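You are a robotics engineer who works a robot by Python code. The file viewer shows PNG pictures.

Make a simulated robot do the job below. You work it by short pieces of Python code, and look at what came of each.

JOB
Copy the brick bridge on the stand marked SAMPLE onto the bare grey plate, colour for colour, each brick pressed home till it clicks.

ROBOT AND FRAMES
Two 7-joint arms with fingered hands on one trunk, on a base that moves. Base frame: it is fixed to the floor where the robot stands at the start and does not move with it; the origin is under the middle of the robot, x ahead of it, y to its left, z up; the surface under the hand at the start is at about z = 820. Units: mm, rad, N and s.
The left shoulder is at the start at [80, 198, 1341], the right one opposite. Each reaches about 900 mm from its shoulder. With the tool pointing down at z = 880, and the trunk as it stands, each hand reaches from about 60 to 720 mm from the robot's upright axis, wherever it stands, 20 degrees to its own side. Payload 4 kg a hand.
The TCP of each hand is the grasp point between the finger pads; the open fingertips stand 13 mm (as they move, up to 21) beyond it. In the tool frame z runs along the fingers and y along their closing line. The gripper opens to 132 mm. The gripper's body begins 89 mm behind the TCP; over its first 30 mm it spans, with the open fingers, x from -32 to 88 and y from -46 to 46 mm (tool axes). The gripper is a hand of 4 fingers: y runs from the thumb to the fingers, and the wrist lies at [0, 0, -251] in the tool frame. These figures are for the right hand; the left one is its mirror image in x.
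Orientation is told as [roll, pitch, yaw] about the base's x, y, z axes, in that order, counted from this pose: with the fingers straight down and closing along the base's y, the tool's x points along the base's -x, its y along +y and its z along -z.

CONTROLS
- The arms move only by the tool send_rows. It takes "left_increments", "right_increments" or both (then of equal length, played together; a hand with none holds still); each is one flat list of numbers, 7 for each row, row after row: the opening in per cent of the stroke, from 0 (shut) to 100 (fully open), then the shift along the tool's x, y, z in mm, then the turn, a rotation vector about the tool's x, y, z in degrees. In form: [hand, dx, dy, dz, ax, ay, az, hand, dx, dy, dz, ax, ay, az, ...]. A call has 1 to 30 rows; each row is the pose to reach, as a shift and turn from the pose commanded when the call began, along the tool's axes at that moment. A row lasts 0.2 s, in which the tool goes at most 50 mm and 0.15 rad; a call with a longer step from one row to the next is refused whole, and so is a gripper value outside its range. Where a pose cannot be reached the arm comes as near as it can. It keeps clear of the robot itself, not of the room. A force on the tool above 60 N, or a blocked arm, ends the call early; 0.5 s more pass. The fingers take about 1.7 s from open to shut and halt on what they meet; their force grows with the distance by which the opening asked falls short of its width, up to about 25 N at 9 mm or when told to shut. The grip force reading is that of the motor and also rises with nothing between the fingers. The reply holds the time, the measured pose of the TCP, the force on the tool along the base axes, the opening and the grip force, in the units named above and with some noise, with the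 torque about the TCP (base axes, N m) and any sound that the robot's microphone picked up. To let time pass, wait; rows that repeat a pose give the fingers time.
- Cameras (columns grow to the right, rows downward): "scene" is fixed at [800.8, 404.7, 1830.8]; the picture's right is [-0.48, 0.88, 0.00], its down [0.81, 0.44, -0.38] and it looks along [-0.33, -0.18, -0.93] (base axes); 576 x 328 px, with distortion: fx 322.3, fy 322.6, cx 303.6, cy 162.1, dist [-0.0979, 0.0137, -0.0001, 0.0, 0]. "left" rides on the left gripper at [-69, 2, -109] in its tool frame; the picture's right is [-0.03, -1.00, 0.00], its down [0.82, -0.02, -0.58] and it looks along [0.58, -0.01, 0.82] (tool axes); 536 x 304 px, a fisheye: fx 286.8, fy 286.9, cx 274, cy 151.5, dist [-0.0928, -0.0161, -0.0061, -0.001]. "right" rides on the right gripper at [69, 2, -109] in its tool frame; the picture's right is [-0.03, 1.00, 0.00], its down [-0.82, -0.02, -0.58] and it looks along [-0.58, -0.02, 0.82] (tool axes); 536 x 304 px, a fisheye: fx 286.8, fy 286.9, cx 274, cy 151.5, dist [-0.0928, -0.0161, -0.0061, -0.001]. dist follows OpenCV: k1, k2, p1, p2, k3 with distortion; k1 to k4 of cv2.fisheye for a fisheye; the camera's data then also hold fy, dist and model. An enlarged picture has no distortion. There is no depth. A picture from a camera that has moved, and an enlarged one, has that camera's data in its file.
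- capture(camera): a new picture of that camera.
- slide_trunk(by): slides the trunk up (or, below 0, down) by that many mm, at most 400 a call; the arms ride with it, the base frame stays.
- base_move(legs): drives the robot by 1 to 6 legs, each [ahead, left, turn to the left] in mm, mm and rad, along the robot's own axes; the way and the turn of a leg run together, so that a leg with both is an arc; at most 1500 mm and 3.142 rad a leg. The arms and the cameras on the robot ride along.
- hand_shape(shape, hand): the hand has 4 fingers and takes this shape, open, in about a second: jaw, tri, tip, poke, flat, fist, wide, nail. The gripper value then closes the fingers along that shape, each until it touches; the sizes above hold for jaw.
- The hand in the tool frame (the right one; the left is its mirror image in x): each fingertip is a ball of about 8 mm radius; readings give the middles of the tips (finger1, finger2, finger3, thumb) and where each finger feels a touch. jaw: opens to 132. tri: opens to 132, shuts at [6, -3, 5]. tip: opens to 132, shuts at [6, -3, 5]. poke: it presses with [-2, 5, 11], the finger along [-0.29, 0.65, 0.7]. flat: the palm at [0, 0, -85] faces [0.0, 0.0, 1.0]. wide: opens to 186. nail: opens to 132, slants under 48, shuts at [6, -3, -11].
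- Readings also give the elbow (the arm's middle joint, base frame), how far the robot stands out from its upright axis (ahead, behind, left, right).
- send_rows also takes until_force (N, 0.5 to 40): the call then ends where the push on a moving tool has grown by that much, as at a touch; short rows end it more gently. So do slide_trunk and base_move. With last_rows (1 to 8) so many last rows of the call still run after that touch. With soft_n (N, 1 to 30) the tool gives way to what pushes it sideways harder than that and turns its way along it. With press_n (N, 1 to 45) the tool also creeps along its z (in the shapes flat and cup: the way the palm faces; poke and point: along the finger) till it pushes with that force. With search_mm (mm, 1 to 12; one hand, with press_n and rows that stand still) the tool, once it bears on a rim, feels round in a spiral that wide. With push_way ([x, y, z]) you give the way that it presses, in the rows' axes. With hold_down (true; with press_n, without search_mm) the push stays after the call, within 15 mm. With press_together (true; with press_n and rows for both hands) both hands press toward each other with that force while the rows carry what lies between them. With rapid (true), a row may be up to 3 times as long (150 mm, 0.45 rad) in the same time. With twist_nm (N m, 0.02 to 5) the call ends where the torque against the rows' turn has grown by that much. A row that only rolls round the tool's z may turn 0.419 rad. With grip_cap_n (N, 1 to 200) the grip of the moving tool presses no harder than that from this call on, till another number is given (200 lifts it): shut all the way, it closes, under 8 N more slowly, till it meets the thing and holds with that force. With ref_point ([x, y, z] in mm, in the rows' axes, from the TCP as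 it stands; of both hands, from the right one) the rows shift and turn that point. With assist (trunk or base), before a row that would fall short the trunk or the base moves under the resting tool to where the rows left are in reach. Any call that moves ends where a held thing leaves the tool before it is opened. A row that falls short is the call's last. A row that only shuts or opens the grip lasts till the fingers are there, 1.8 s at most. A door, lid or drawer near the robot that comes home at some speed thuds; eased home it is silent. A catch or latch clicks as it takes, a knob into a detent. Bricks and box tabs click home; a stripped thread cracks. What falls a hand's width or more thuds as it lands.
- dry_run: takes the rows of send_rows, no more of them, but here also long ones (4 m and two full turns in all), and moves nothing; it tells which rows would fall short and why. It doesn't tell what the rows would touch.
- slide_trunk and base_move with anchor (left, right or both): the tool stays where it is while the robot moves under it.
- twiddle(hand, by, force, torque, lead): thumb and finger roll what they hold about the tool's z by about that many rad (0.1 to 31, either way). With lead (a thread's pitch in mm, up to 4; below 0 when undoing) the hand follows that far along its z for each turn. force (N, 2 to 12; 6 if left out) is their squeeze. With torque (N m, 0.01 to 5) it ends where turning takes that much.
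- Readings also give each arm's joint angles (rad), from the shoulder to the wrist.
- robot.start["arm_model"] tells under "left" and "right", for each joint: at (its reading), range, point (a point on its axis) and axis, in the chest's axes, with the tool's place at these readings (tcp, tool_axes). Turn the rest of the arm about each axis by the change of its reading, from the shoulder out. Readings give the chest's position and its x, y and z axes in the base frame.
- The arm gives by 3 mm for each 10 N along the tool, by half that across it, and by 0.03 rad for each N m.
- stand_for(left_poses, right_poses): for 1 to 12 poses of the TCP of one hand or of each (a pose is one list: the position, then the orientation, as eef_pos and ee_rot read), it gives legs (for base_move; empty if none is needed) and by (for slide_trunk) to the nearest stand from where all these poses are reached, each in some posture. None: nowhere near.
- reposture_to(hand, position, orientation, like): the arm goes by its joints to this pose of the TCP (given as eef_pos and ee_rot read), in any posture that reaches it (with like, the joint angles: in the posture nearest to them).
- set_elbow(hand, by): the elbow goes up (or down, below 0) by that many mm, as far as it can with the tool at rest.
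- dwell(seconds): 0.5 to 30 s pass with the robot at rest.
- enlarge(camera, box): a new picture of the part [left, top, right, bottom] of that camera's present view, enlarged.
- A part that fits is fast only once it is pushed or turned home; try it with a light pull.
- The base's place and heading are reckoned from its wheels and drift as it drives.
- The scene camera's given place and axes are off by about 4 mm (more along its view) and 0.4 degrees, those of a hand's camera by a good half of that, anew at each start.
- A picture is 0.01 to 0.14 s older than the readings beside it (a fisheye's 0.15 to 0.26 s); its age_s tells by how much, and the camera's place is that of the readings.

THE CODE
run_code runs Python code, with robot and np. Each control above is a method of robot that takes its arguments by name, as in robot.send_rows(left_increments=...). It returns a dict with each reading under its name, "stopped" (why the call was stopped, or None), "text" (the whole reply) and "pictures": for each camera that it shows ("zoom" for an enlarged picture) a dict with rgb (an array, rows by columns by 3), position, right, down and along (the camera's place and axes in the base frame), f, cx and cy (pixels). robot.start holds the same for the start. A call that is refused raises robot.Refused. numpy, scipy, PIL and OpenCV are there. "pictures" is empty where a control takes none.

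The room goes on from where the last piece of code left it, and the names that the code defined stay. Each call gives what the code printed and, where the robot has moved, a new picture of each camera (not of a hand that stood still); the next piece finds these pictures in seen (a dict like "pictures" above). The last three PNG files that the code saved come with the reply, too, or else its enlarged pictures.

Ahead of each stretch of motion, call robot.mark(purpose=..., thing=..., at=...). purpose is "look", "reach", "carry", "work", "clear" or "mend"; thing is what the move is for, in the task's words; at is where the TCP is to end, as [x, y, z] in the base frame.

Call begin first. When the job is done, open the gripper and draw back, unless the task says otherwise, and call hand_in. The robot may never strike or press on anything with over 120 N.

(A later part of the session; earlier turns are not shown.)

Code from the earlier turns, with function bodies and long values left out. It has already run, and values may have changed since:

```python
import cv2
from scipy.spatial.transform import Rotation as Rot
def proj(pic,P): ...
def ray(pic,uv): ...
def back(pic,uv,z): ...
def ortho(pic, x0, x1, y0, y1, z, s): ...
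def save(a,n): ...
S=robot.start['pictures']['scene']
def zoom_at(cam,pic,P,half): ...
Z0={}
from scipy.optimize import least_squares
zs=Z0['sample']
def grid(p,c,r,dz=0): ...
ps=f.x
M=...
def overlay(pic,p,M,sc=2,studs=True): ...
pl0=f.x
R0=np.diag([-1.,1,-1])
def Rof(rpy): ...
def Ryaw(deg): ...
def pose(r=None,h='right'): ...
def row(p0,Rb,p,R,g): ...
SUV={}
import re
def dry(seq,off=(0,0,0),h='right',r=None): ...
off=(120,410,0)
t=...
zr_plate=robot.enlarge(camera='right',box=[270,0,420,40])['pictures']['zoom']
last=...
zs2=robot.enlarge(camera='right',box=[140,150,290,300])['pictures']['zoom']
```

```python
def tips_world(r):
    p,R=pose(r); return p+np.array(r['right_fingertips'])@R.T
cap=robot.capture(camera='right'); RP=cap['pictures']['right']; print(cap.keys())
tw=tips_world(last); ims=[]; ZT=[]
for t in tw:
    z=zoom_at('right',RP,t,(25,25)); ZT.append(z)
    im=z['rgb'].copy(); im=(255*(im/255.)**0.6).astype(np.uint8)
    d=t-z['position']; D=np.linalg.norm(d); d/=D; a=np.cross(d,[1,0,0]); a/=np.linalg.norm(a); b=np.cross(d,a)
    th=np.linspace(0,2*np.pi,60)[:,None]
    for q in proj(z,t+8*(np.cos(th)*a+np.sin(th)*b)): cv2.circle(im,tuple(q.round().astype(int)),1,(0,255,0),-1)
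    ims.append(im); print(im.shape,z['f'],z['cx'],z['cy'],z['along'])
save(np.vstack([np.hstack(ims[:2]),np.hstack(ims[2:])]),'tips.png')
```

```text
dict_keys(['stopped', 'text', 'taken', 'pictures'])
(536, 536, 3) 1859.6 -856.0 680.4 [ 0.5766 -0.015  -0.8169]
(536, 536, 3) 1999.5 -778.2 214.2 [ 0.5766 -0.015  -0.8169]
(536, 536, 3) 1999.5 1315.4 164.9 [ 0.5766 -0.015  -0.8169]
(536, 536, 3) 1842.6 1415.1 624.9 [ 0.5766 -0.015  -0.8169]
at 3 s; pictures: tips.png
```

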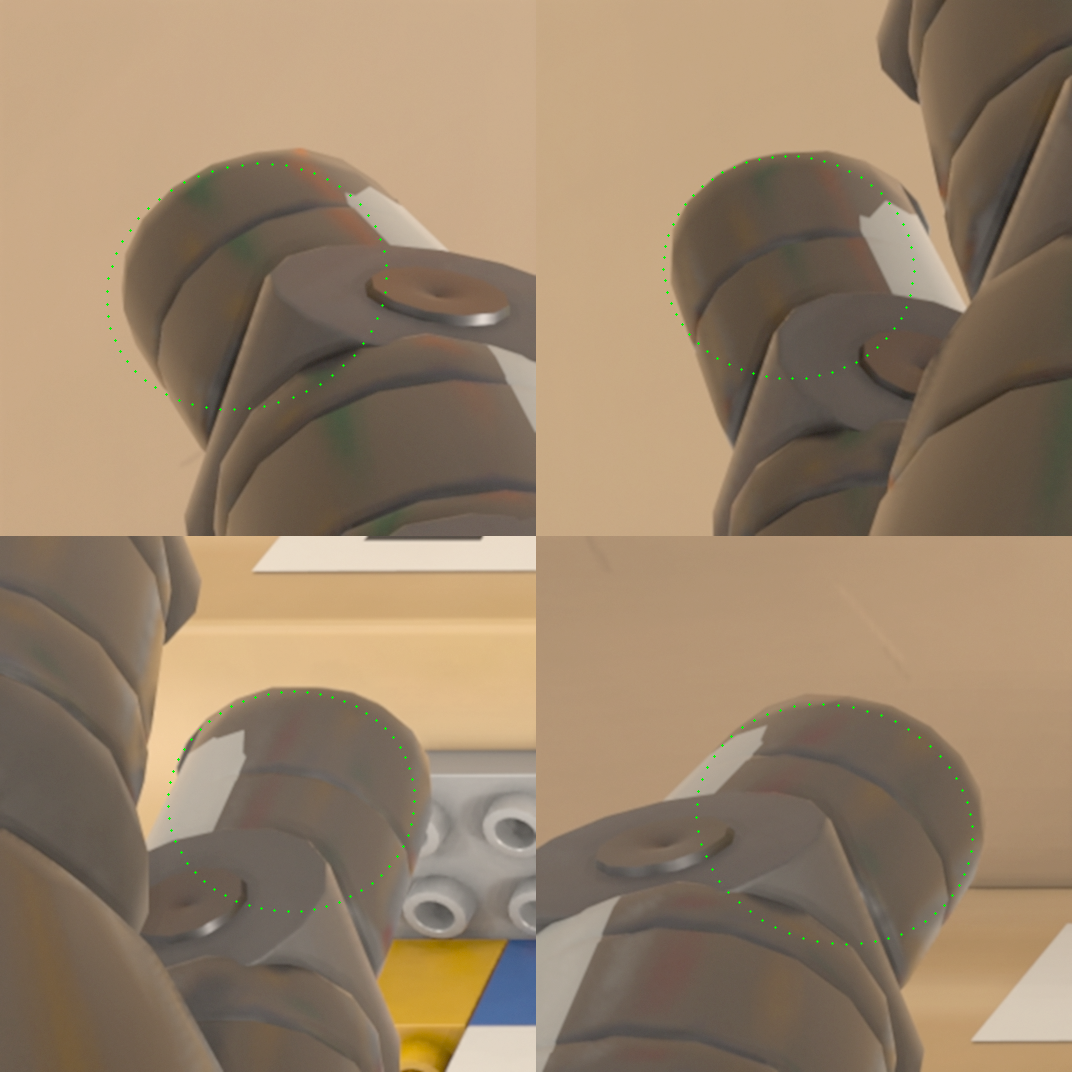

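```python
from scipy.ndimage import map_coordinates, gaussian_filter
DIM=dict(H=19.2,SH=4.5,RO=4.7,RI=3.0,G=0.1,LOW=6.5,PT=4.0)
def fixcam(p):
    p=dict(p); p['position']=p['position']-0.8*p['right']+0.4*p['down']; return p
def part(nr,nc,s=0,c=(0,0,0),h=None):
    # local: u rows, v columns, origin at bottom centre
    return dict(nr=nr,nc=nc,s=s,c=np.array(c,float),h=h or DIM['H'])
def studs_of(b):
    out=[]
    for i in range(b['nr']):
        for j in range(b['nc']):
            if (b['s']==-1 and j==0) or (b['s']==1 and j==b['nc']-1): continue
            out.append(b['c']+[(i-(b['nr']-1)/2)*16,(j-(b['nc']-1)/2)*16,b['h']])
    return np.array(out)
def edges_of(b):
    a=b['nr']*8-DIM['G']; w=b['nc']*8-DIM['G']; h=b['h']; s=b['s']
    prof=[(-w,0),(w,0),(w,h),(-w,h)] if s==0 else [(-s*w,0),(s*w,0),(s*w,DIM['LOW']),(0,h),(-s*w,h)]
    E=[]
    for k,(v,z) in enumerate(prof):
        v2,z2=prof[(k+1)%len(prof)]
        E+= [((-a,v,z),(a,v,z)),((-a,v,z),(-a,v2,z2)),((a,v,z),(a,v2,z2))]
    return [(b['c']+e[0],b['c']+e[1]) for e in E]
def samples(parts,step=1.5,nst=20):
    P=[];Tn=[];K=[]
    for b in parts:
        for p,q in edges_of(b):
            L=np.linalg.norm(q-p); n=max(int(L/step),2); t=(np.arange(n)+.5)/n
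            t=t[(t*L>1)&((1-t)*L>1)]
            P.append(p+t[:,None]*(q-p)); Tn.append(np.tile((q-p)/L,(len(t),1))); K+=[0]*len(t)
        th=np.arange(nst)*2*np.pi/nst; cs=np.stack([np.cos(th),np.sin(th),0*th],1); tt=np.stack([-np.sin(th),np.cos(th),0*th],1)
        for c in studs_of(b):
            for k,rr in ((1,DIM['RI']),(2,DIM['RO'])):
                P.append(c+[0,0,DIM['SH']]+rr*cs); Tn.append(tt); K+=[k]*nst
    return np.vstack(P),np.vstack(Tn),np.array(K)
def occluded(P,C,parts):
    # P,C in the parts' frame
    occ=np.zeros(len(P),bool); D=C-P; L=np.linalg.norm(D,axis=1); D=D/L[:,None]
    for b in parts:
        a=b['nr']*8-DIM['G']; w=b['nc']*8-DIM['G']; h=b['h']; e=0.06
        pl=[((1,0,0),a-e),((-1,0,0),a-e),((0,1,0),w-e),((0,-1,0),w-e),((0,0,1),h-e),((0,0,-1),-e)]
        if b['s']:
            n=np.array([0,b['s']*(h-DIM['LOW']),w]); n/=np.linalg.norm(n); pl.append((n,n[2]*h-e))
        t0=np.zeros(len(P)); t1=L.copy(); Q=P-b['c']
        for n,d in pl:
            n=np.array(n,float); dn=D@n; dn=np.where(abs(dn)<1e-9,1e-9,dn); t=(d-Q@n)/dn
            t1=np.where(dn>0,np.minimum(t1,t),t1); t0=np.where(dn<0,np.maximum(t0,t),t0)
        occ|=t1>t0
        for c in studs_of(b):
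            q=P-c; A=np.maximum((D[:,:2]**2).sum(1),1e-9); Bq=(q[:,:2]*D[:,:2]).sum(1); Cq=(q[:,:2]**2).sum(1)-(DIM['RO']+.3)**2
            ds=Bq*Bq-A*Cq; ok=ds>0; sq=np.sqrt(np.maximum(ds,0))
            ta=np.maximum(np.maximum((-Bq-sq)/A,0),(0-q[:,2])/D[:,2]); tb=np.minimum((-Bq+sq)/A,(DIM['SH']-.1-q[:,2])/D[:,2])
            occ|=ok&(tb>ta)
    return occ
def mk(R,t): 
    T=np.eye(4); T[:3,:3]=R; T[:3,3]=t; return T
def Txy(x,y,z,deg): return mk(Rot.from_euler('z',deg,degrees=True).as_matrix(),[x,y,z])
def ap(T,P): return np.asarray(P,float)@T[:3,:3].T+T[:3,3]
def show(T): return np.r_[T[:3,3],Rot.from_matrix(T[:3,:3]).as_euler('xyz',degrees=True)].round(2).tolist()
def grads(pic,sig):
    im=np.sqrt(pic['rgb'].astype(np.float32)+4)
    return np.stack([gaussian_filter(im,(sig,sig,0),order=(0,1,0)),gaussian_filter(im,(sig,sig,0),order=(1,0,0))],0)*sig
def gsamp(G,uv,n):
    sh=uv.shape[:-1]; u=uv.reshape(-1,2).astype(np.float32); N=len(u); pad=(-N)%1000
    u=np.vstack([u,np.zeros((pad,2),np.float32)]).reshape(-1,1000,2)
    gx=cv2.remap(G[0],u[...,0],u[...,1],cv2.INTER_LINEAR).reshape(-1,3)[:N].reshape(*sh,3); gy=cv2.remap(G[1],u[...,0],u[...,1],cv2.INTER_LINEAR).reshape(-1,3)[:N].reshape(*sh,3)
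    gn=np.linalg.norm(gx*n[...,:1]+gy*n[...,1:],axis=-1); gt=np.linalg.norm(-gx*n[...,1:]+gy*n[...,:1],axis=-1)
    return np.maximum(gn-gt,0)
def vis_set(pic,T,parts,S_,occl=(),caps=()):
    P,Tn,K=S_; C=ap(np.linalg.inv(T),pic['position']); v=~occluded(P,C,parts); W=ap(T,P)
    for To,po in occl:
        Ti=np.linalg.inv(To); v&=~occluded(ap(Ti,W),ap(Ti,pic['position']),po)
    for c,rad in caps:
        d=W-pic['position']; L=np.linalg.norm(d,axis=1); d/=L[:,None]; q=c-pic['position']; t=np.clip(d@q,0,L)
        v&=np.linalg.norm(q-d*t[:,None],axis=1)>rad
    uv=proj(pic,W); Hh,Ww=pic['rgb'].shape[:2]; v&=(uv[:,0]>4)&(uv[:,0]<Ww-5)&(uv[:,1]>4)&(uv[:,1]<Hh-5)&((W-pic['position'])@pic['along']>5)
    t=proj(pic,ap(T,P+.2*Tn))-uv; t/=np.linalg.norm(t,axis=1,keepdims=True)+1e-9
    return P[v],np.stack([-t[v,1],t[v,0]],1),K[v]
def pert(T,x,c=(0,0,19)):
    cw=ap(T,np.array(c,float)); R=Rot.from_rotvec(np.radians(x[3:])).as_matrix()
    return mk(R@T[:3,:3],cw+R@(T[:3,3]-cw)+x[:3])
def fit(pics,T,parts,sig=(20,20,20,5,5,10),coarse=0,yaws=(0,),occl=(),caps=(),ranges=(1.2,.8,.6,.5,.5),c=(0,0,19),verbose=True):
    S_=samples(parts); T0=T.copy(); sig=np.array(sig,float)
    scs=[p['f']/abs((ap(T,np.array(c,float))-p['position'])@p['along']) for p in pics]
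    if coarse:
        best=(-1,None); Gs=[grads(p,max(.45*s,1)) for p,s in zip(pics,scs)]; g=np.arange(-coarse,coarse+.01,.7); XY=np.array([(a,b,0) for a in g for b in g])
        for a in yaws:
            Ta=pert(T,np.array([0,0,0,0,0,a]),c); sc=0
            for p,G in zip(pics,Gs):
                P,n,K=vis_set(p,Ta,parts,S_,occl,caps); k=max(1,len(P)//500); P=P[::k]; n=n[::k]
                if len(P): sc=sc+np.sqrt(np.minimum(gsamp(G,proj(p,ap(Ta,P)[None]+XY[:,None]),np.broadcast_to(n,(len(XY),*n.shape))),1.)).mean(1)
            if np.max(sc)>best[0]: best=(sc.max(),np.r_[XY[sc.argmax()],0,0,a])
        x=best[1]
    else: x=np.zeros(6)
    Gs=[grads(p,max(.13*s,1.)) for p,s in zip(pics,scs)]
    for rg in ranges:
        Tc=pert(T0,x,c); obs=[]
        for p,G,s in zip(pics,Gs,scs):
            P,n,K=vis_set(p,Tc,parts,S_,occl,caps)
            if not len(P): continue
            uv=proj(p,ap(Tc,P)); o=np.linspace(-rg*s,rg*s,41)
            g=gsamp(G,uv[:,None]+o[None,:,None]*n[:,None],np.broadcast_to(n[:,None],(len(P),41,2)))
            i=(g*np.exp(-.5*(o/(rg*s*1.2))**2)).argmax(1); gm=g[np.arange(len(P)),i]; ok=(i>0)&(i<40)&(gm>.04)
            obs.append((p,P[ok],n[ok],(uv+o[i][:,None]*n)[ok],np.sqrt(np.minimum(gm[ok],.3)/.3)/s,K[ok],s))
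        def res(x):
            Tc=pert(T0,x,c)
            return np.concatenate([((proj(p,ap(Tc,P))-q)*n).sum(1)*w/.15 for p,P,n,q,w,K,s in obs]+[x/sig*3])
        def loss(z):
            r=np.stack([np.log1p(z),1/(1+z),-1/(1+z)**2]); r[0,-6:]=z[-6:]; r[1,-6:]=1; r[2,-6:]=0; return r
        f=least_squares(res,x,loss=loss); x=f.x
    r=f.fun[:-6]*.15; fit.obs=obs; Tc=pert(T0,x,c)
    if verbose: print('fit',show(Tc),'n',len(r),'med %.3f'%np.median(abs(r)))
    return Tc
def draw(pic,items,sc=2,im=None,caps=()):
    if im is None: im=cv2.resize((255*(pic['rgb']/255.)**.8).astype(np.uint8),None,fx=sc,fy=sc,interpolation=cv2.INTER_CUBIC)
    for k,(T,parts) in enumerate(items):
        P,n,K=vis_set(pic,T,parts,samples(parts),[it for j,it in enumerate(items) if j!=k],caps)
        if len(P):
          for q in (proj(pic,ap(T,P))+.5)*sc-.5: cv2.circle(im,tuple((q*16).astype(int)),16,[(0,255,255),(255,0,255),(255,255,0)][k%3],-1,cv2.LINE_AA,4)
    return im
def mpart(m):
    n,c0,c1,r0,r1,l,s=m
    return part(r1-r0+1,c1-c0+1,s,(((r0+r1)/2-2.5)*16,((c0+c1)/2-4.5)*16,l*DIM['H']))
def plate(): return part(6,10,0,(0,0,-DIM['PT']),DIM['PT'])
SP=[plate()]+[mpart(m) for m in M]
zs2c=fixcam(zs2)
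Ts=fit([zs2c],Txy(ps[0],ps[1]-12,ps[2]-4.5-3,-.8),SP,coarse=6,ranges=(2,1.5,1.2,.8,.6,.5,.5),sig=(20,20,20,2,2,10))
save(draw(zs2c,[(Ts,SP)])[::-1,::-1],'s3.png')
Tss=fit([zs],Txy(ps[0],ps[1],ps[2]-4.5,-.8),SP,sig=(20,20,20,2,2,10))
save(draw(zs,[(Tss,SP)]),'s4.png')
```

```text
fit [907.86, 286.91, 896.22, 0.1, 0.34, -1.42] n 2622 med 0.131
fit [914.93, 299.74, 893.78, 0.65, -0.15, -0.83] n 3019 med 0.100
at 3 s; pictures: s3.png, s4.png
```

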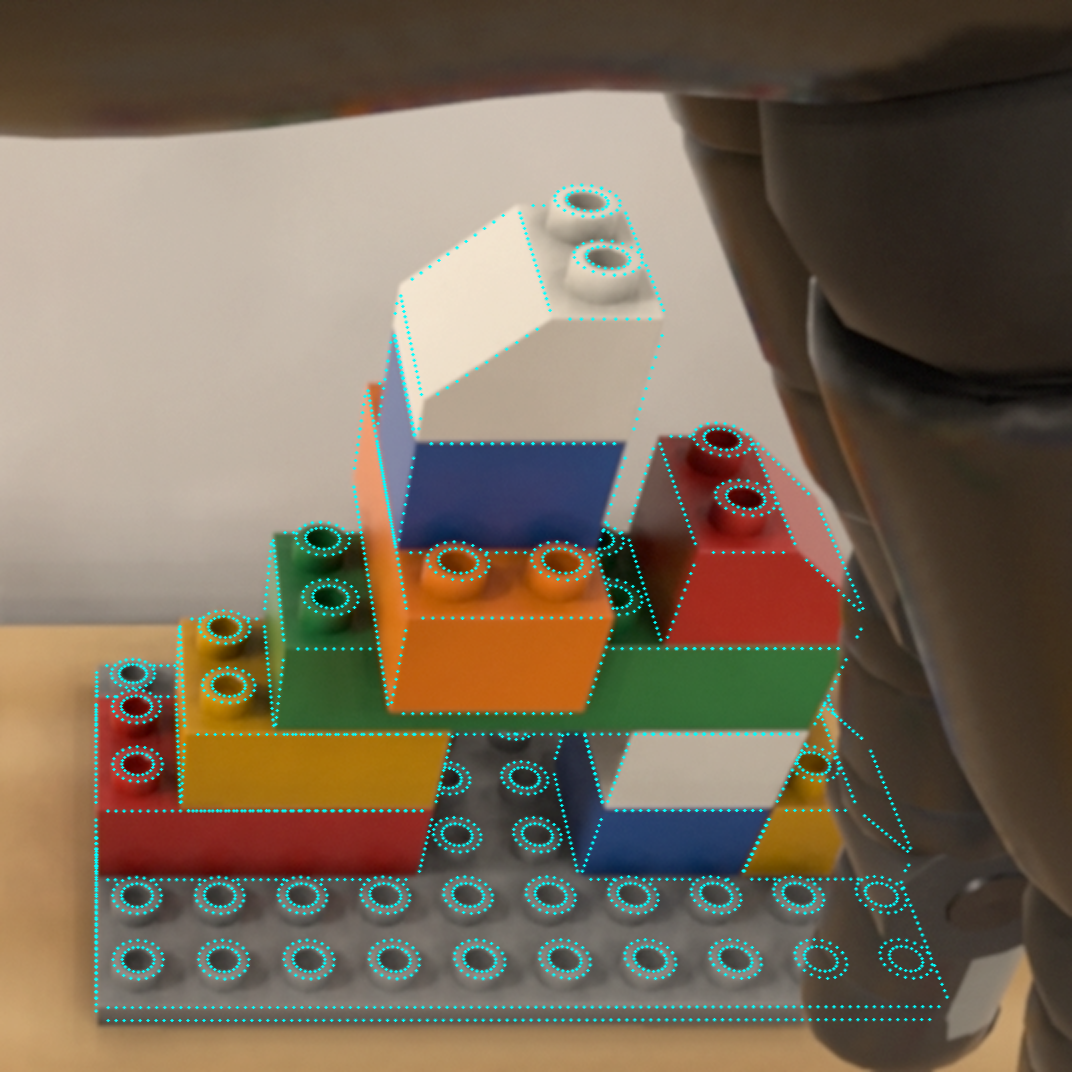

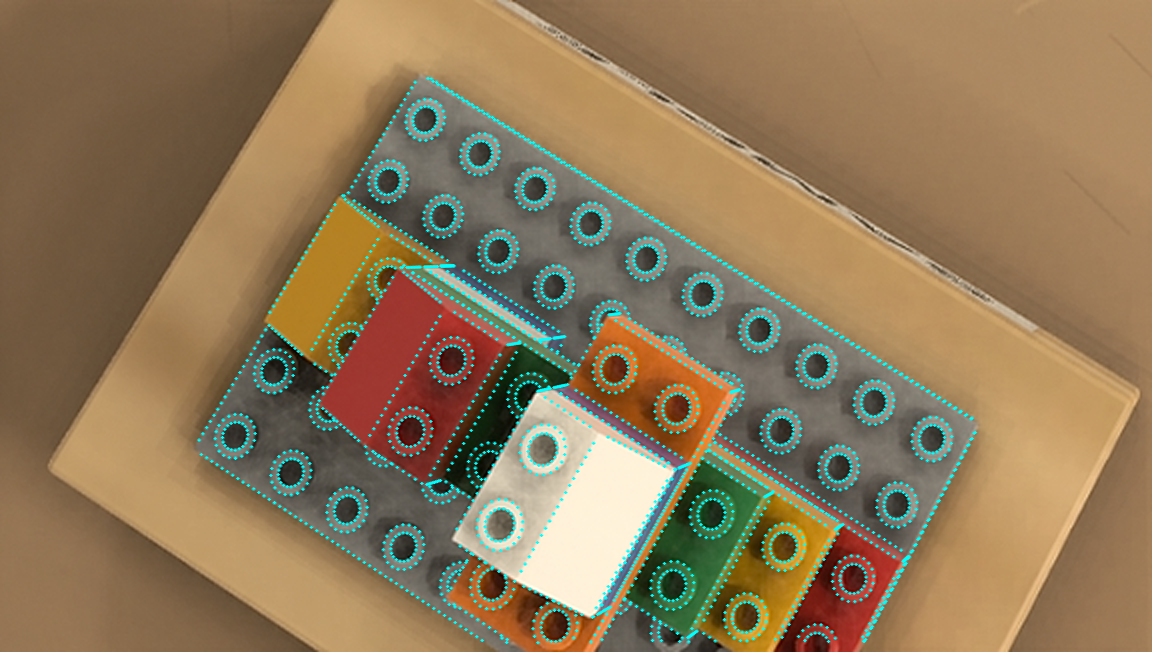

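```python
def score(pic,T,parts,kinds=(0,1,2)):
    s=pic['f']/abs((T[:3,3]-pic['position'])@pic['along']); G=grads(pic,1.0)
    P,n,K=vis_set(pic,T,parts,samples(parts)); g=np.sqrt(gsamp(G,proj(pic,ap(T,P)),n))
    return [round(float(g[K==k].mean()),3) for k in kinds]
for sh in (3.2,3.5,3.8,4.1,4.5):
    DIM.update(SH=sh,RI=2.8,RO=4.6,PT=4.8); SP=[plate()]+[mpart(m) for m in M]
    T=fit([zs2c],Ts,SP,sig=(20,20,20,2,2,10),verbose=False); print(sh,show(T),score(zs2c,T,SP))
```

```text
3.2 [908.24, 286.89, 896.86, 0.02, 0.16, -1.47] [0.829, 0.996, 0.705]
3.5 [907.91, 287.02, 896.97, 0.05, 0.22, -1.41] [0.841, 1.058, 0.719]
3.8 [907.83, 287.02, 896.85, 0.05, 0.11, -1.45] [0.849, 1.065, 0.719]
4.1 [907.69, 287.07, 896.74, 0.06, 0.16, -1.39] [0.848, 1.074, 0.718]
4.5 [907.58, 287.09, 896.5, 0.11, 0.21, -1.37] [0.835, 1.051, 0.702]
at 3 s; pictures: none, as the robot has not moved
```

```python
DIM.update(SH=4.0,RI=2.8,RO=4.6,PT=4.8); SP=[plate()]+[mpart(m) for m in M]
Ts=fit([zs2c],Ts,SP,sig=(20,20,20,2,2,10)); Tss=fit([zs],Tss,SP,sig=(20,20,20,.4,.4,10))
S1=seen['scene'] if 'scene' in seen else None
Z0['blue22a']=zoom_at('scene',S,[638,-132,839],(48,27)); Z0['plate']=zoom_at('scene',S,[523,20,825],(48,27))
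Tp_s=fit([Z0['plate']],Txy(pl0[0],pl0[1],pl0[2]-4,4.3),[plate()],sig=(20,20,20,.3,.3,10),c=(0,0,0))
# name: (nr,nc,slope, heading of local +v in degrees)
BR=dict(blue22a=(2,2,0,68),wslope=(2,2,1,191),white22=(2,2,0,103),red24=(2,4,0,72),blue22b=(2,2,0,41),yslope=(2,2,-1,246),rslope=(2,2,-1,-19),y23=(2,3,0,106),g26=(2,6,0,60.5),o24=(4,2,0,51))
TS={};PART={};ims=[]
for n,(nr,nc,s,hd) in BR.items():
    b=part(nr,nc,s); PART[n]=[b]; z=Z0[n]
    if n=='blue22a': c0=np.array([636.4,-137.6,839]); c0=back(z,proj(z,c0),835)[0]
    else: c0=back(z,SUV[n],835).mean(0)
    T=Txy(c0[0],c0[1],811.8,hd-90); T[:3,3]-=T[:3,:3]@(studs_of(b).mean(0)*[1,1,0])
    print(n,end=' '); T=fit([z],T,[b],sig=(20,20,.05,.05,.05,10),coarse=2,yaws=(-3,0,3)); TS[n]=T
    im=draw(z,[(T,[b])],sc=2); q=(proj(z,ap(T,[0,0,15]))*2).astype(int); im=np.pad(im,((160,160),(160,160),(0,0))); ims.append(im[q[1]:q[1]+320,q[0]:q[0]+320])
save(np.vstack([np.hstack(ims[:5]),np.hstack(ims[5:])]),'tiles.png')
Tp_r0=fit([fixcam(zr_plate)],Tp_s,[plate()],coarse=7.5,sig=(20,20,20,.3,.3,10),c=(0,0,0),ranges=(2,1.5,1.2,.8,.6,.5,.5))
save(draw(fixcam(zr_plate),[(Tp_r0,[plate()])]),'p.png')
```

```text
fit [907.72, 287.06, 896.79, 0.06, 0.14, -1.4] n 2783 med 0.100
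fit [914.87, 299.79, 894.5, 0.65, -0.14, -0.83] n 3016 med 0.100
fit [522.93, 11.28, 818.57, 0.5, -0.14, 4.27] n 2793 med 0.073
blue22a fit [636.13, -139.64, 811.8, 0.0, -0.01, -22.91] n 303 med 0.096
wslope fit [653.4, 58.9, 811.8, 0.0, 0.0, 101.32] n 227 med 0.071
white22 fit [611.44, 140.62, 811.8, -0.0, -0.0, 11.57] n 304 med 0.073
red24 fit [601.52, 219.87, 811.8, 0.0, 0.01, -18.56] n 523 med 0.098
blue22b fit [560.91, 321.42, 811.8, 0.0, 0.0, -47.77] n 302 med 0.100
yslope fit [506.8, 397.71, 811.8, -0.0, -0.0, 157.68] n 227 med 0.077
rslope fit [502.01, 556.52, 811.8, 0.0, 0.01, -110.06] n 231 med 0.080
y23 fit [687.09, 336.6, 811.8, 0.0, 0.01, 15.63] n 411 med 0.079
g26 fit [689.15, 453.01, 811.8, -0.0, 0.0, -29.63] n 719 med 0.100
o24 fit [654.91, 580.03, 811.8, 0.01, 0.01, -38.85] n 524 med 0.097
fit [515.54, 5.22, 824.82, 0.25, 0.04, 3.78] n 849 med 0.050
at 3 s; pictures: tiles.png, p.png
```

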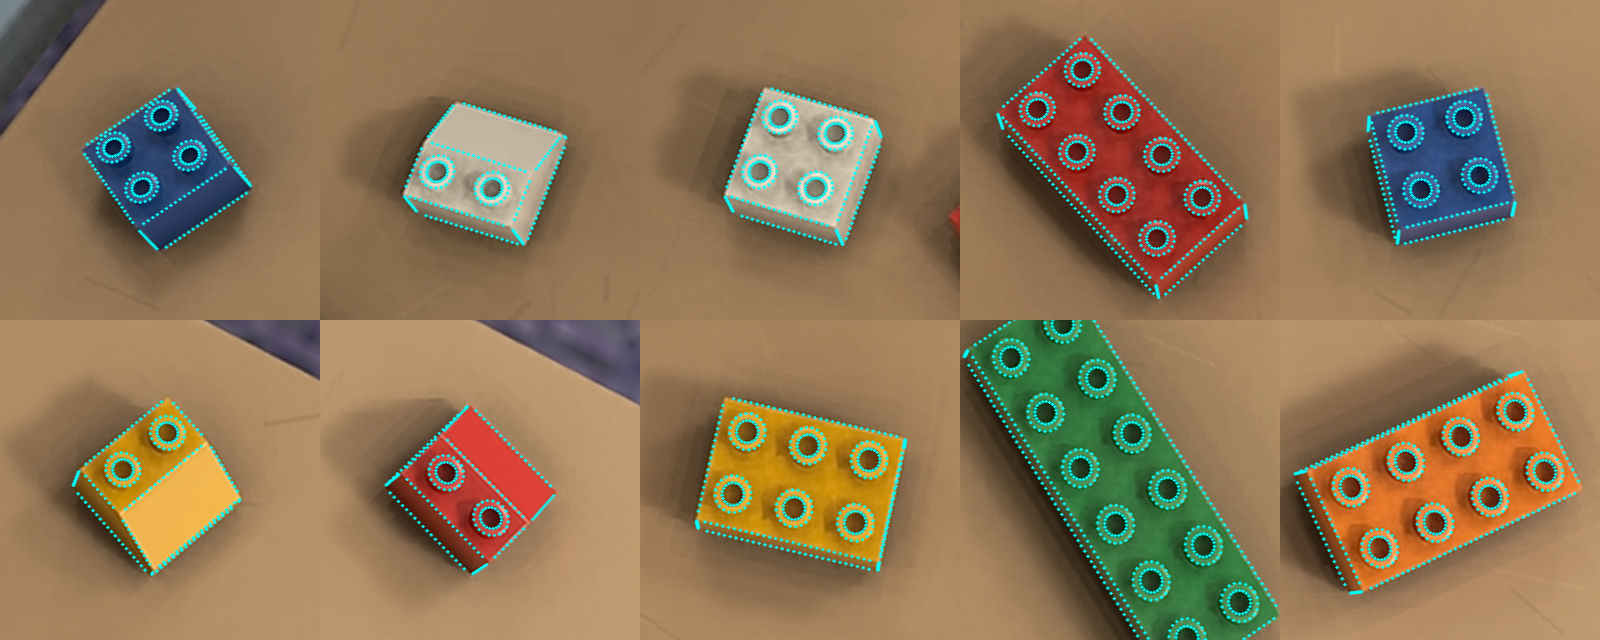

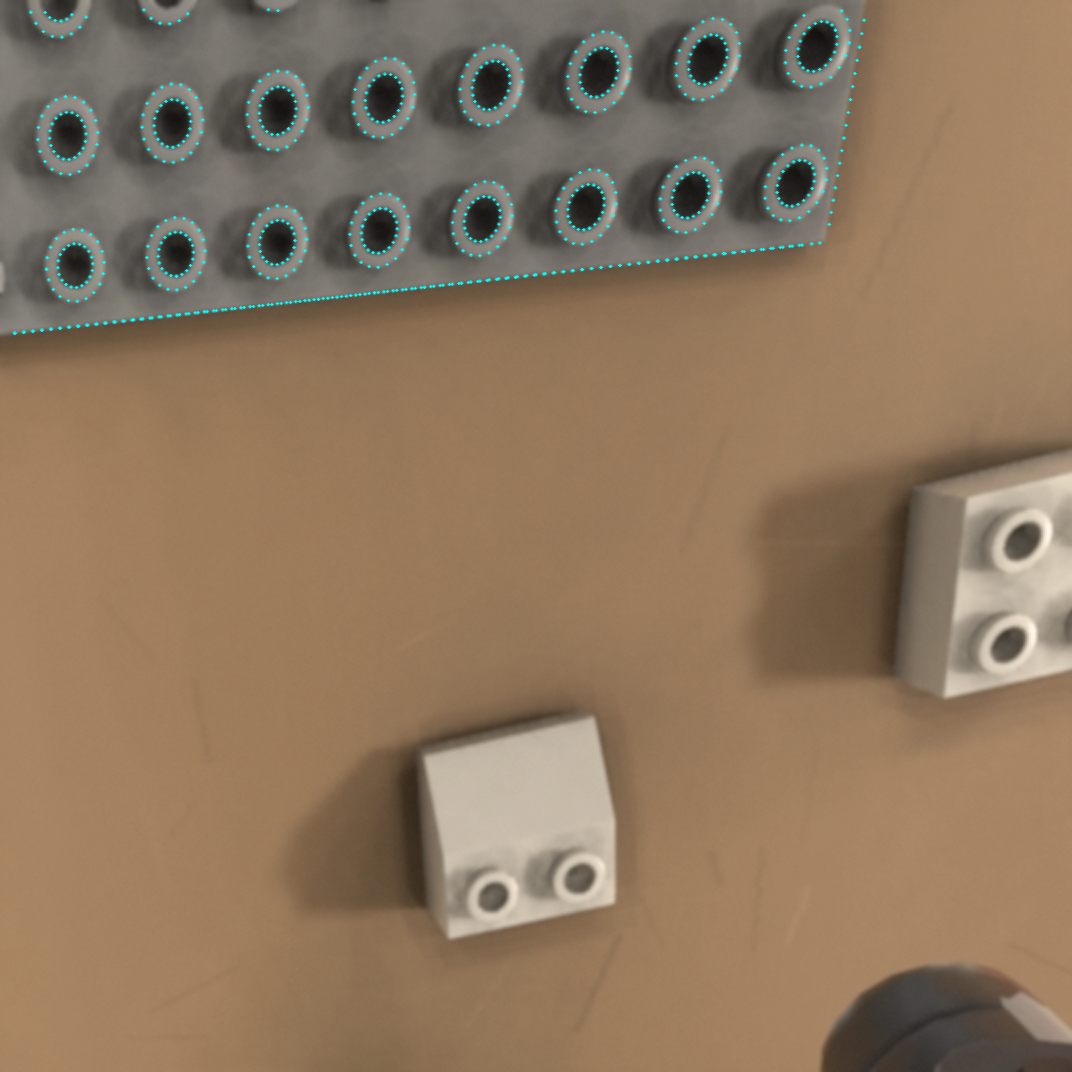

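```python
def tcam(p,C):
    p=dict(p); p['position']=ap(C,p['position'])
    for k in ('right','down','along'): p[k]=C[:3,:3]@p[k]
    return p
CS=Ts@np.linalg.inv(Tss); print('plate via scene',show(CS@Tp_s))
TB={}
for n in BR:
    T=CS@TS[n]; z=tcam(Z0[n],CS); top=ap(T,[0,0,21]); c=back(z,proj(z,top),841)[0]
    T=Txy(c[0],c[1],820,show(T)[5]); print(n,end=' '); TB[n]=fit([z],T,PART[n],sig=(20,20,.05,.05,.05,10))
TP=Txy(*(CS@Tp_s)[:2,3],824.8,show(CS@Tp_s)[5])
def yawof(R): 
    return np.degrees(Rot.from_matrix(R@R0).as_euler('xyz')[2])
def unwrap(a,ref): return a+360*np.round((ref-a)/360)
YAW=0.
def path_rows(wps,R1,yaw1,g,r=None,vmax=44,wmax=.135,rot=(0,1),rad=35,gat=(0,1),ease=2.5,g0=None,hold=0):
    # wps: waypoints after the present place; corners are rounded; yaw1 is the unwrapped end yaw
    p0,Rb=pose(r); y0=unwrap(yawof(Rb),YAW)
    pts=[p0]+[np.array(w,float) for w in wps]; dense=[pts[0]]
    for i in range(1,len(pts)-1):
        a,b,c=pts[i-1:i+2]; la=np.linalg.norm(b-a); lc=np.linalg.norm(c-b)
        ra=min(rad,la*(.6 if i==1 else .5)); rc=min(rad,lc*(.6 if i==len(pts)-2 else .5))
        s=b+(a-b)/la*ra; e=b+(c-b)/lc*rc
        dense+=[(1-t)**2*s+2*t*(1-t)*b+t*t*e for t in np.linspace(0,1,12)]
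    dense=np.array(dense+[pts[-1]]); L=np.r_[0,np.cumsum(np.linalg.norm(np.diff(dense,axis=0),axis=1)+1e-6)]
    u=np.linspace(0,1,400); P=np.stack([np.interp(u*L[-1],L,dense[:,k]) for k in range(3)],1)
    def ramp(a,b):
        w=np.clip(np.minimum(u-a,b-u)/(.15*(b-a)),0,1); w=np.cumsum(w); return w/w[-1]
    f=ramp(*rot); Y=y0+(yaw1-y0)*f
    t0=Rot.from_matrix(Ryaw(y0).T@Rb).as_rotvec(); t1=Rot.from_matrix(Ryaw(yaw1).T@R1).as_rotvec()
    dt=np.maximum(np.linalg.norm(np.diff(P,axis=0),axis=1)/vmax,np.hypot(np.radians(np.diff(Y)),np.diff(f)*np.linalg.norm(t1-t0))/wmax); Tm=np.r_[0,np.cumsum(dt)]
    n=int(np.ceil(Tm[-1]+ease*.7)); n=max(n,2)
    v=np.minimum(1,np.minimum(np.arange(n)+1,n-np.arange(n))/ease)
    while v.sum()<Tm[-1]:
        n+=1; v=np.minimum(1,np.minimum(np.arange(n)+1,n-np.arange(n))/ease)
    rows=[]; g0=g if g0 is None else g0; fg=ramp(*gat)
    for t in np.cumsum(v)/v.sum()*Tm[-1]:
        ui=np.interp(t,Tm,u); fi=np.interp(ui,u,f); p=[np.interp(ui,u,P[:,k]) for k in range(3)]
        R=Ryaw(y0+(yaw1-y0)*fi)@Rot.from_rotvec(t0+(t1-t0)*fi).as_matrix()
        rows.append((np.array(p),R,g0+(g-g0)*np.interp(ui,u,fg)))
    rows+=[rows[-1]]*hold
    return rows
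def brief(r):
    print('t',r['time'],'stop',r['stopped'],'pos',r['right_eef_pos'],'rot',np.degrees(r['right_ee_rot']).round(2),'F',r['right_contact_force'],'w',r['right_width'],'gf',r['right_gripper_force'],'\n tips',r['right_fingertips'],'j',r['right_joint angles'],'elb',r['right_elbow'])
    for l in r['text'].split('\n'):
        if not re.match(r'(time|left_|right_(eef|ee_|contact_force:|wrist|width|gripper|shape|fingertips|joint|elbow)|trunk travel|robot x|stands out|chest)',l): print('  >',l)
def play(rows,yaw1=None,check=True,**kw):
    global last,YAW
    p0,Rb=pose()
    for k in range(0,len(rows),30):
        ch=rows[k:k+30]; flat=sum([row(p0,Rb,p,R,np.clip(g,0,100)) for p,R,g in ch],[])
        if check and k==0:
            t=robot.dry_run(right_increments=flat)['text']
            if not t.startswith('every'): raise RuntimeError(t)
        last=robot.send_rows(right_increments=flat,**kw); p0,Rb=ch[-1][:2]
        if last['stopped']: break
    YAW=unwrap(yawof(pose()[1]),YAW if yaw1 is None else yaw1); brief(last); return last
def go(wps,yaw1,g,R1=None,kw={},**k):
    rows=path_rows(wps,Ryaw(yaw1) if R1 is None else R1,yaw1,g,**k); print('rows',len(rows)); return play(rows,yaw1,**kw)
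T=TB['red24']; a=show(T)[5]-90; tgt=[T[0,3],T[1,3],882]
robot.mark(purpose='reach',thing='red 2x4 brick',at=[tgt[0],tgt[1],839])
go([[tgt[0]+8,tgt[1]+8,925],tgt],a,39,g0=100,rot=(0,.92),gat=(0,.7),rad=50)
```

```text
plate via scene [512.54, 1.71, 825.87, -0.07, 0.2, 3.7]
blue22a fit [624.3, -150.21, 820.0, -0.0, -0.01, -23.4] n 304 med 0.098
wslope fit [643.84, 48.86, 820.0, 0.0, 0.01, 100.82] n 227 med 0.076
white22 fit [602.93, 131.03, 820.0, -0.01, 0.0, 10.97] n 303 med 0.077
red24 fit [593.97, 210.31, 820.0, -0.0, 0.01, -19.21] n 523 med 0.099
blue22b fit [554.7, 311.95, 820.0, -0.0, 0.0, -48.42] n 302 med 0.100
yslope fit [501.74, 388.49, 820.0, 0.0, -0.0, 157.05] n 227 med 0.098
rslope fit [498.97, 546.33, 820.0, 0.0, 0.0, -110.83] n 234 med 0.103
y23 fit [680.6, 325.88, 820.0, -0.0, 0.01, 15.02] n 411 med 0.075
g26 fit [683.92, 441.66, 820.0, -0.0, 0.01, -30.3] n 720 med 0.098
o24 fit [651.29, 567.99, 820.0, 0.01, 0.0, -39.48] n 526 med 0.075
rows 17
t 7.6 stop None pos [591.6, 211.0, 883.1] rot [  -0.17   -0.11 -109.32] F [0.2, 1.0, 0.0] w 50.2 gf 0.1 
 tips [[18.4, 33.0, 4.8], [-18.0, 33.2, 4.7], [-18.6, -32.8, 5.1], [18.1, -33.6, 5.3]] j [0.012, -0.044, 0.487, 1.56, 2.014, 2.674, 2.34] elb [297.5, 213.1, 1040.3]
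  > right joints allow a turn about the tool's z of: [0.698, -5.76]
at 8 s; pictures: scene, right
```

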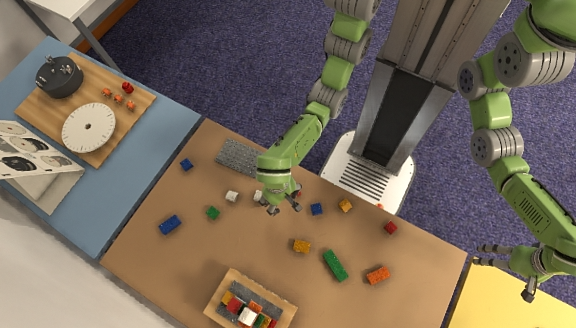

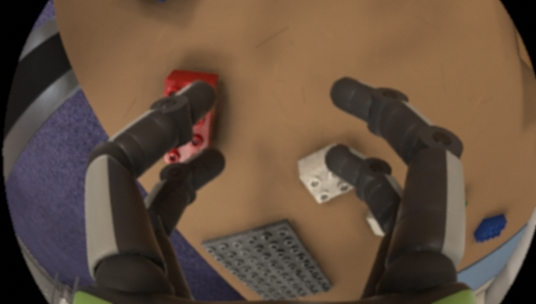

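```python
print(last['text'])
z1=robot.enlarge(camera='scene',box=[230,150,350,230])['pictures']['zoom']
z2=robot.enlarge(camera='right',box=[140,50,280,190])['pictures']['zoom']
print({k:v for k,v in seen['right'].items() if k!='rgb'})
print(proj(seen['right'],ap(TB['red24'],[0,0,19])),proj(seen['right'],ap(TB['white22'],[0,0,19])),proj(seen['right'],ap(TP,[0,0,0])))
```

```text
time: 7.6
left_eef_pos: [508.7, 839.8, 985.7]
left_ee_rot: [0.0, 0.003, 0.002]
left_contact_force: [0.6, 0.1, -0.2]
left_wrist_torque: [0.01, -0.02, -0.02]
left_width: 131.8
left_gripper_force: 0.0
left_shape: jaw
left_fingertips: [[-18.3, 74.3, 5.2], [17.9, 74.0, 5.4], [17.7, -74.0, 5.3], [-17.7, -74.3, 4.8]]
left_joint angles: [0.639, -0.389, 1.391, 1.058, 1.852, 2.857, 2.784]
left_elbow: [275.7, 668.7, 1128.7]
right_eef_pos: [591.6, 211.0, 883.1]
right_ee_rot: [-0.003, -0.002, -1.908]
right_contact_force: [0.2, 1.0, 0.0]
right_wrist_torque: [0.01, -0.02, -0.02]
right_width: 50.2
right_gripper_force: 0.1
right_shape: jaw
right_fingertips: [[18.4, 33.0, 4.8], [-18.0, 33.2, 4.7], [-18.6, -32.8, 5.1], [18.1, -33.6, 5.3]]
right_joint angles: [0.012, -0.044, 0.487, 1.56, 2.014, 2.674, 2.34]
right_elbow: [297.5, 213.1, 1040.3]
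right joints allow a turn about the tool's z of: [0.698, -5.76]
trunk travel left (down, up): [-750.0, 90.0]
robot x, y, heading: [118.2, 410.8, 0.003]
stands out: [544.0, 275.0, 510.0, 275.0]
chest position: [123.3, 413.7, 1343.5]
chest axes: [[1.0, 0.0012, -0.0018], [-0.0012, 1.0, -0.0005], [0.0018, 0.0005, 1.0]]
{'position': array([616.2, 275.9, 991.4]), 'right': array([ 9.354e-01, -3.537e-01, -9.000e-04]), 'down': array([-0.288 , -0.7631,  0.5787]), 'along': array([-0.2054, -0.541 , -0.8156]), 'f': 286.8, 'cx': 274.0, 'cy': 151.5, 'fy': 286.9, 'dist': array([-0.0928, -0.0161, -0.0061, -0.001 ]), 'model': 'fisheye', 'age_s': 0.216}
[278.37967351  96.95679586] [327.23713995 187.27892831] [274.14675299 274.54929482]
at 8 s; pictures: 063_zoom.png, 064_zoom.png
```

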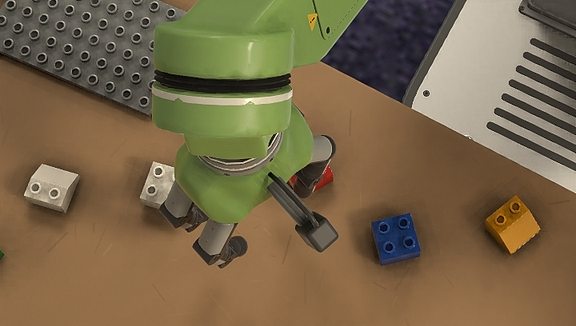

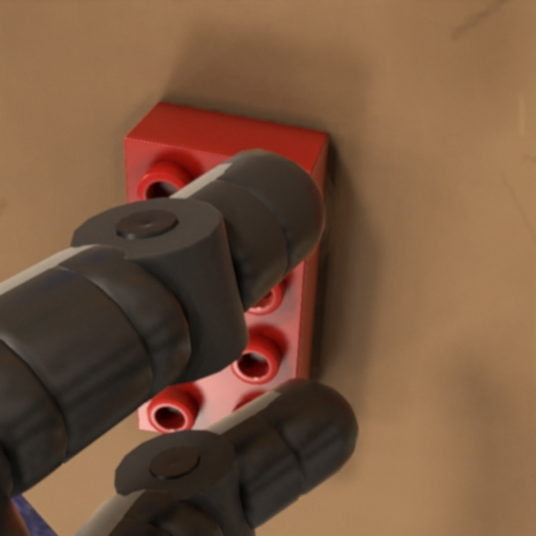

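```python
def finger_caps(r=None):
    r=r or last; p,R=pose(r); out=[]
    for t in np.array(r['right_fingertips']):
        sg=np.sign(t[1]) if abs(t[1])>1 else 1
        for dy,dz,rad in ((0,0,9.3),(4,-4,9.5),(8,-8,10),(13,-13,11.5),(18,-18,12.5),(24,-26,12.5),(30,-34,12.5),(34,-42,13),(36,-52,13)):
            out.append((p+R@(t+[0,sg*dy,dz]),rad))
    return out
z2c=fixcam(z2)
c=back(z2c,[[257,357],[172,412]],843); print(c)
cn=back(z2c,[[125,140],[311,172]],839.2); print(cn)
d=cn[1]-cn[0]; th=np.degrees(np.arctan2(d[1],d[0])); print(th)
T=Txy(*cn.mean(0)[:2],820,th); T[:3,3]-=T[:3,1]*32
Tn=fit([z2c],T,PART['red24'],coarse=3,yaws=(-2,0,2),sig=(20,20,3,.3,.3,10),caps=finger_caps())
save(draw(z2c,[(Tn,PART['red24'])],caps=finger_caps()),'a.png')
zw=fixcam(zoom_at('right',seen['right'],ap(TB['white22'],[0,0,12]),(40,40)))
Tw=fit([zw],TB['white22'],PART['white22'],coarse=4,sig=(20,20,3,.3,.3,10),caps=finger_caps())
zp=fixcam(zoom_at('right',seen['right'],ap(TP,[0,0,12]),(70,50)))
Tp1=fit([zp],TP,[plate()],coarse=5,sig=(20,20,3,.3,.3,10),c=(0,0,0))
save(np.hstack([draw(zw,[(Tw,PART['white22'])],sc=1,caps=finger_caps()),draw(zp,[(Tp1,[plate()])],sc=1)]),'b.png')
```

```text
[[534.75240344 202.64139204 843.        ]
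 [512.30182702 197.13537818 843.        ]]
[[533.88096365 247.03183681 839.2       ]
 [560.57814995 230.89244278 839.2       ]]
-31.154447001024085
fit [529.77, 211.89, 818.74, -0.09, 0.11, -31.91] n 169 med 0.098
fit [604.37, 133.36, 818.32, -0.07, -0.06, 11.36] n 195 med 0.051
fit [514.79, 5.41, 825.7, 0.22, 0.11, 3.9] n 2616 med 0.075
at 8 s; pictures: a.png, b.png
```

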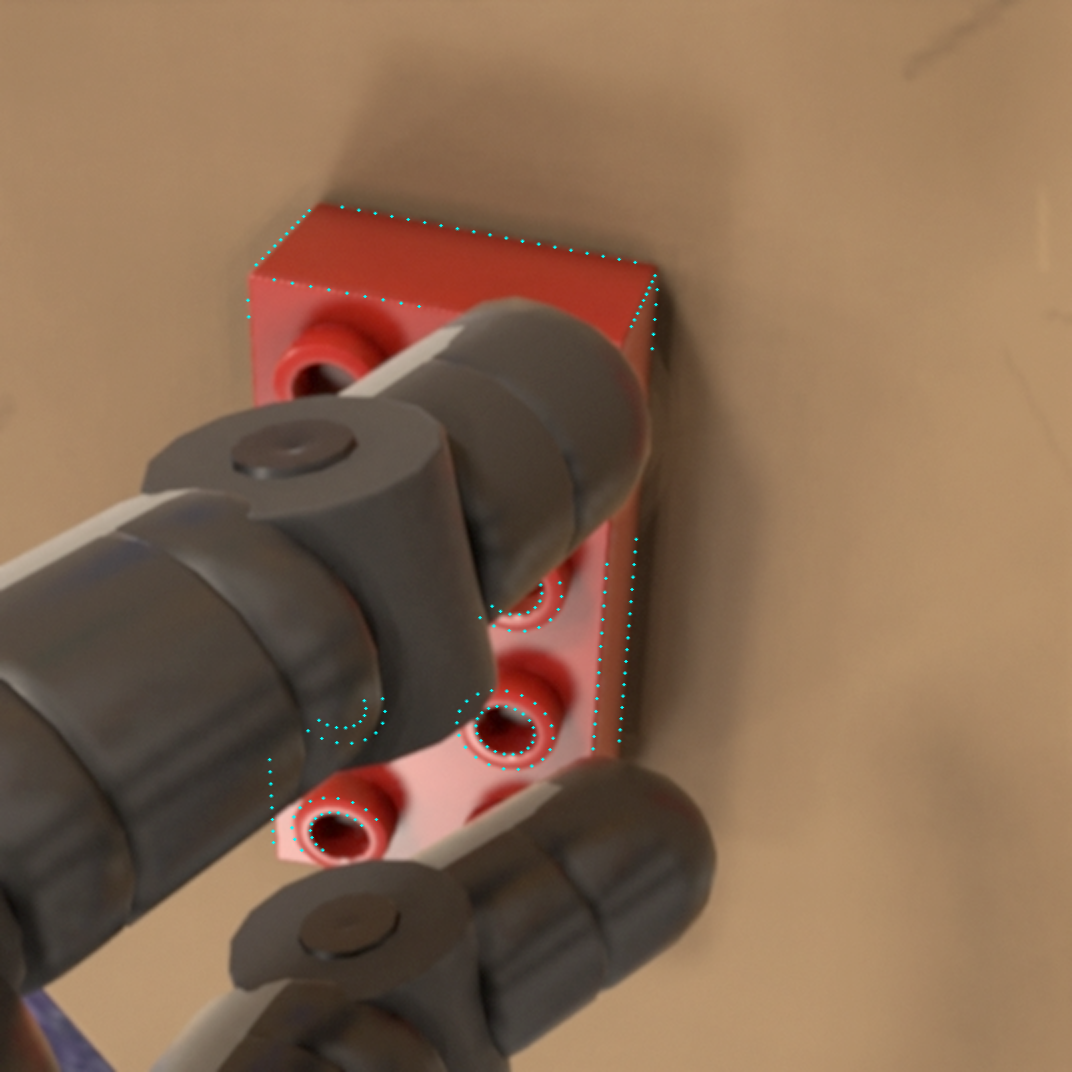

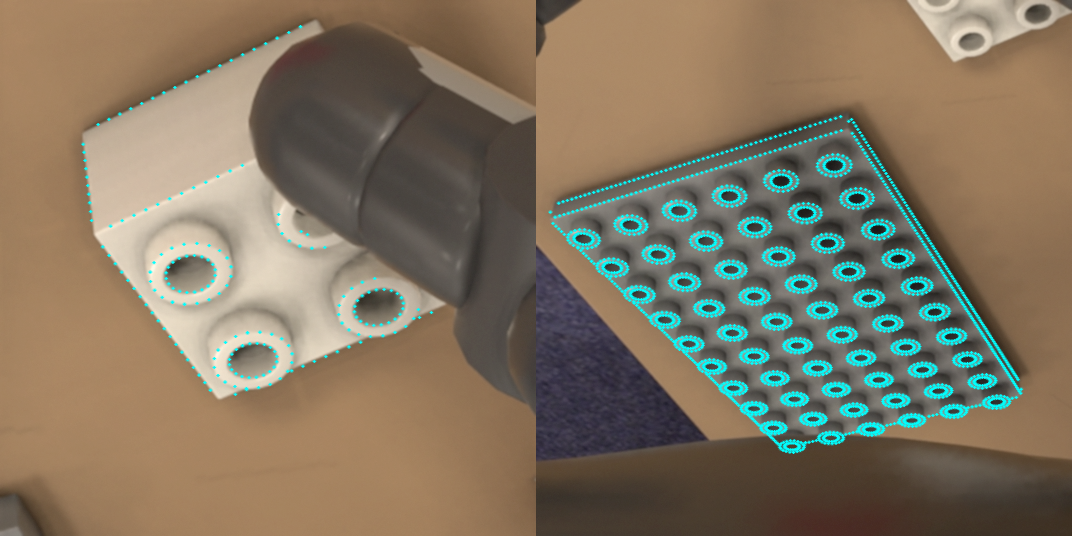

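```python
Tn=Tn.copy(); c=back(z2c,proj(z2c,ap(Tn,[0,0,18])),838)[0]
TB['red24']=fit([z2c],Txy(c[0],c[1],820,show(Tn)[5]),PART['red24'],sig=(20,20,.05,.05,.05,10),caps=finger_caps())
TP=Txy(514.8,5.0,824.8,3.85)
T=TB['red24']; a=show(T)[5]-90; x,y=T[:2,3]
robot.mark(purpose='reach',thing='red 2x4 brick',at=[x,y,839])
go([[x,y,876],[x,y,839.5]],a,39,rot=(0,.6),rad=18,vmax=22)
```

```text
fit [530.3, 212.35, 819.99, -0.0, 0.0, -31.88] n 165 med 0.137
rows 6
t 9.1 stop None pos [530.0, 210.9, 840.2] rot [ 6.0000e-02 -1.7000e-01 -1.2158e+02] F [0.3, 0.2, -0.5] w 50.2 gf 0.0 
 tips [[18.4, 33.0, 4.8], [-18.0, 33.2, 4.7], [-18.6, -32.8, 5.1], [18.1, -33.6, 5.3]] j [0.012, -0.169, 0.302, 1.803, 2.145, 2.512, 2.688] elb [230.7, 214.2, 1015.0]
  > right joints allow a turn about the tool's z of: [0.349, -5.934]
at 9 s; pictures: scene, right
```

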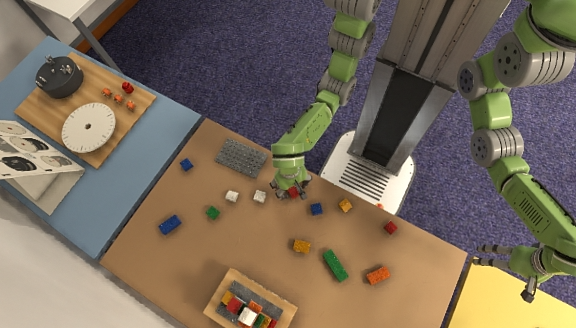

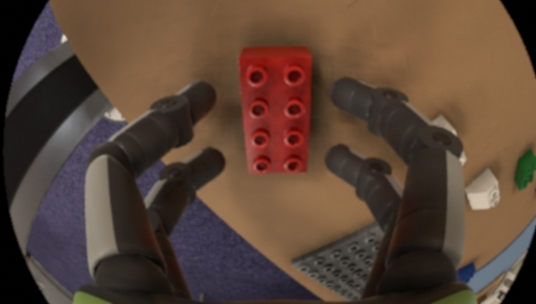

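```python
def Ttool(r=None):
    p,R=pose(r); return mk(R,p)
def tshow(Tw):
    # pose of a brick in the tool frame, in axes that are upright when the tool points down
    X=np.linalg.inv(Ttool())@Tw; return X[:3,3].round(2).tolist(),'up',X[:3,2].round(3).tolist(),'u',X[:3,0].round(3).tolist()
CAMT=np.array([69,2,-109.]); 
def rcap():
    # the camera's place is tied to the last pose reading, so that noise between readings does not enter
    return robot.capture(camera='right')['pictures']['right']
def rzoom(P,rad_mm):
    pic=seen['right'] if USE_SEEN else last['pictures']['right']
    P=np.array(P,float); h=int(np.clip(287*rad_mm/np.linalg.norm(P-pic['position']),25,150))
    return fixcam(zoom_at('right',pic,P,(h,h)))
USE_SEEN=False
print(last['pictures'].keys())
for i in range(3):
    c=robot.capture(camera='right')['pictures']['right']; print(c['position'],c['along'],ap(np.linalg.inv(Ttool()),c['position']).round(2))
USE_SEEN=True
z=rzoom(ap(TB['red24'],[0,0,15]),38)
Tb=fit([z],TB['red24'],PART['red24'],coarse=3,sig=(20,20,5,3,3,10),caps=finger_caps()); print(tshow(Tb))
save(draw(z,[(Tb,PART['red24'])],caps=finger_caps()),'a.png')
```

```text
dict_keys([])
[567.6 268.9 947.8] [-0.3143 -0.4868 -0.815 ] [  68.78    1.76 -107.81]
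[567.6 268.9 947.8] [-0.3143 -0.4868 -0.815 ] [  68.78    1.76 -107.81]
[567.6 268.9 947.8] [-0.3143 -0.4868 -0.815 ] [  68.78    1.76 -107.81]
fit [531.97, 214.46, 817.82, 0.15, -0.31, -31.78] n 314 med 0.104
([4.13, -0.21, 22.36], 'up', [-0.006, -0.004, -1.0], 'u', [-0.004, 1.0, -0.004])
at 9 s; pictures: a.png
```

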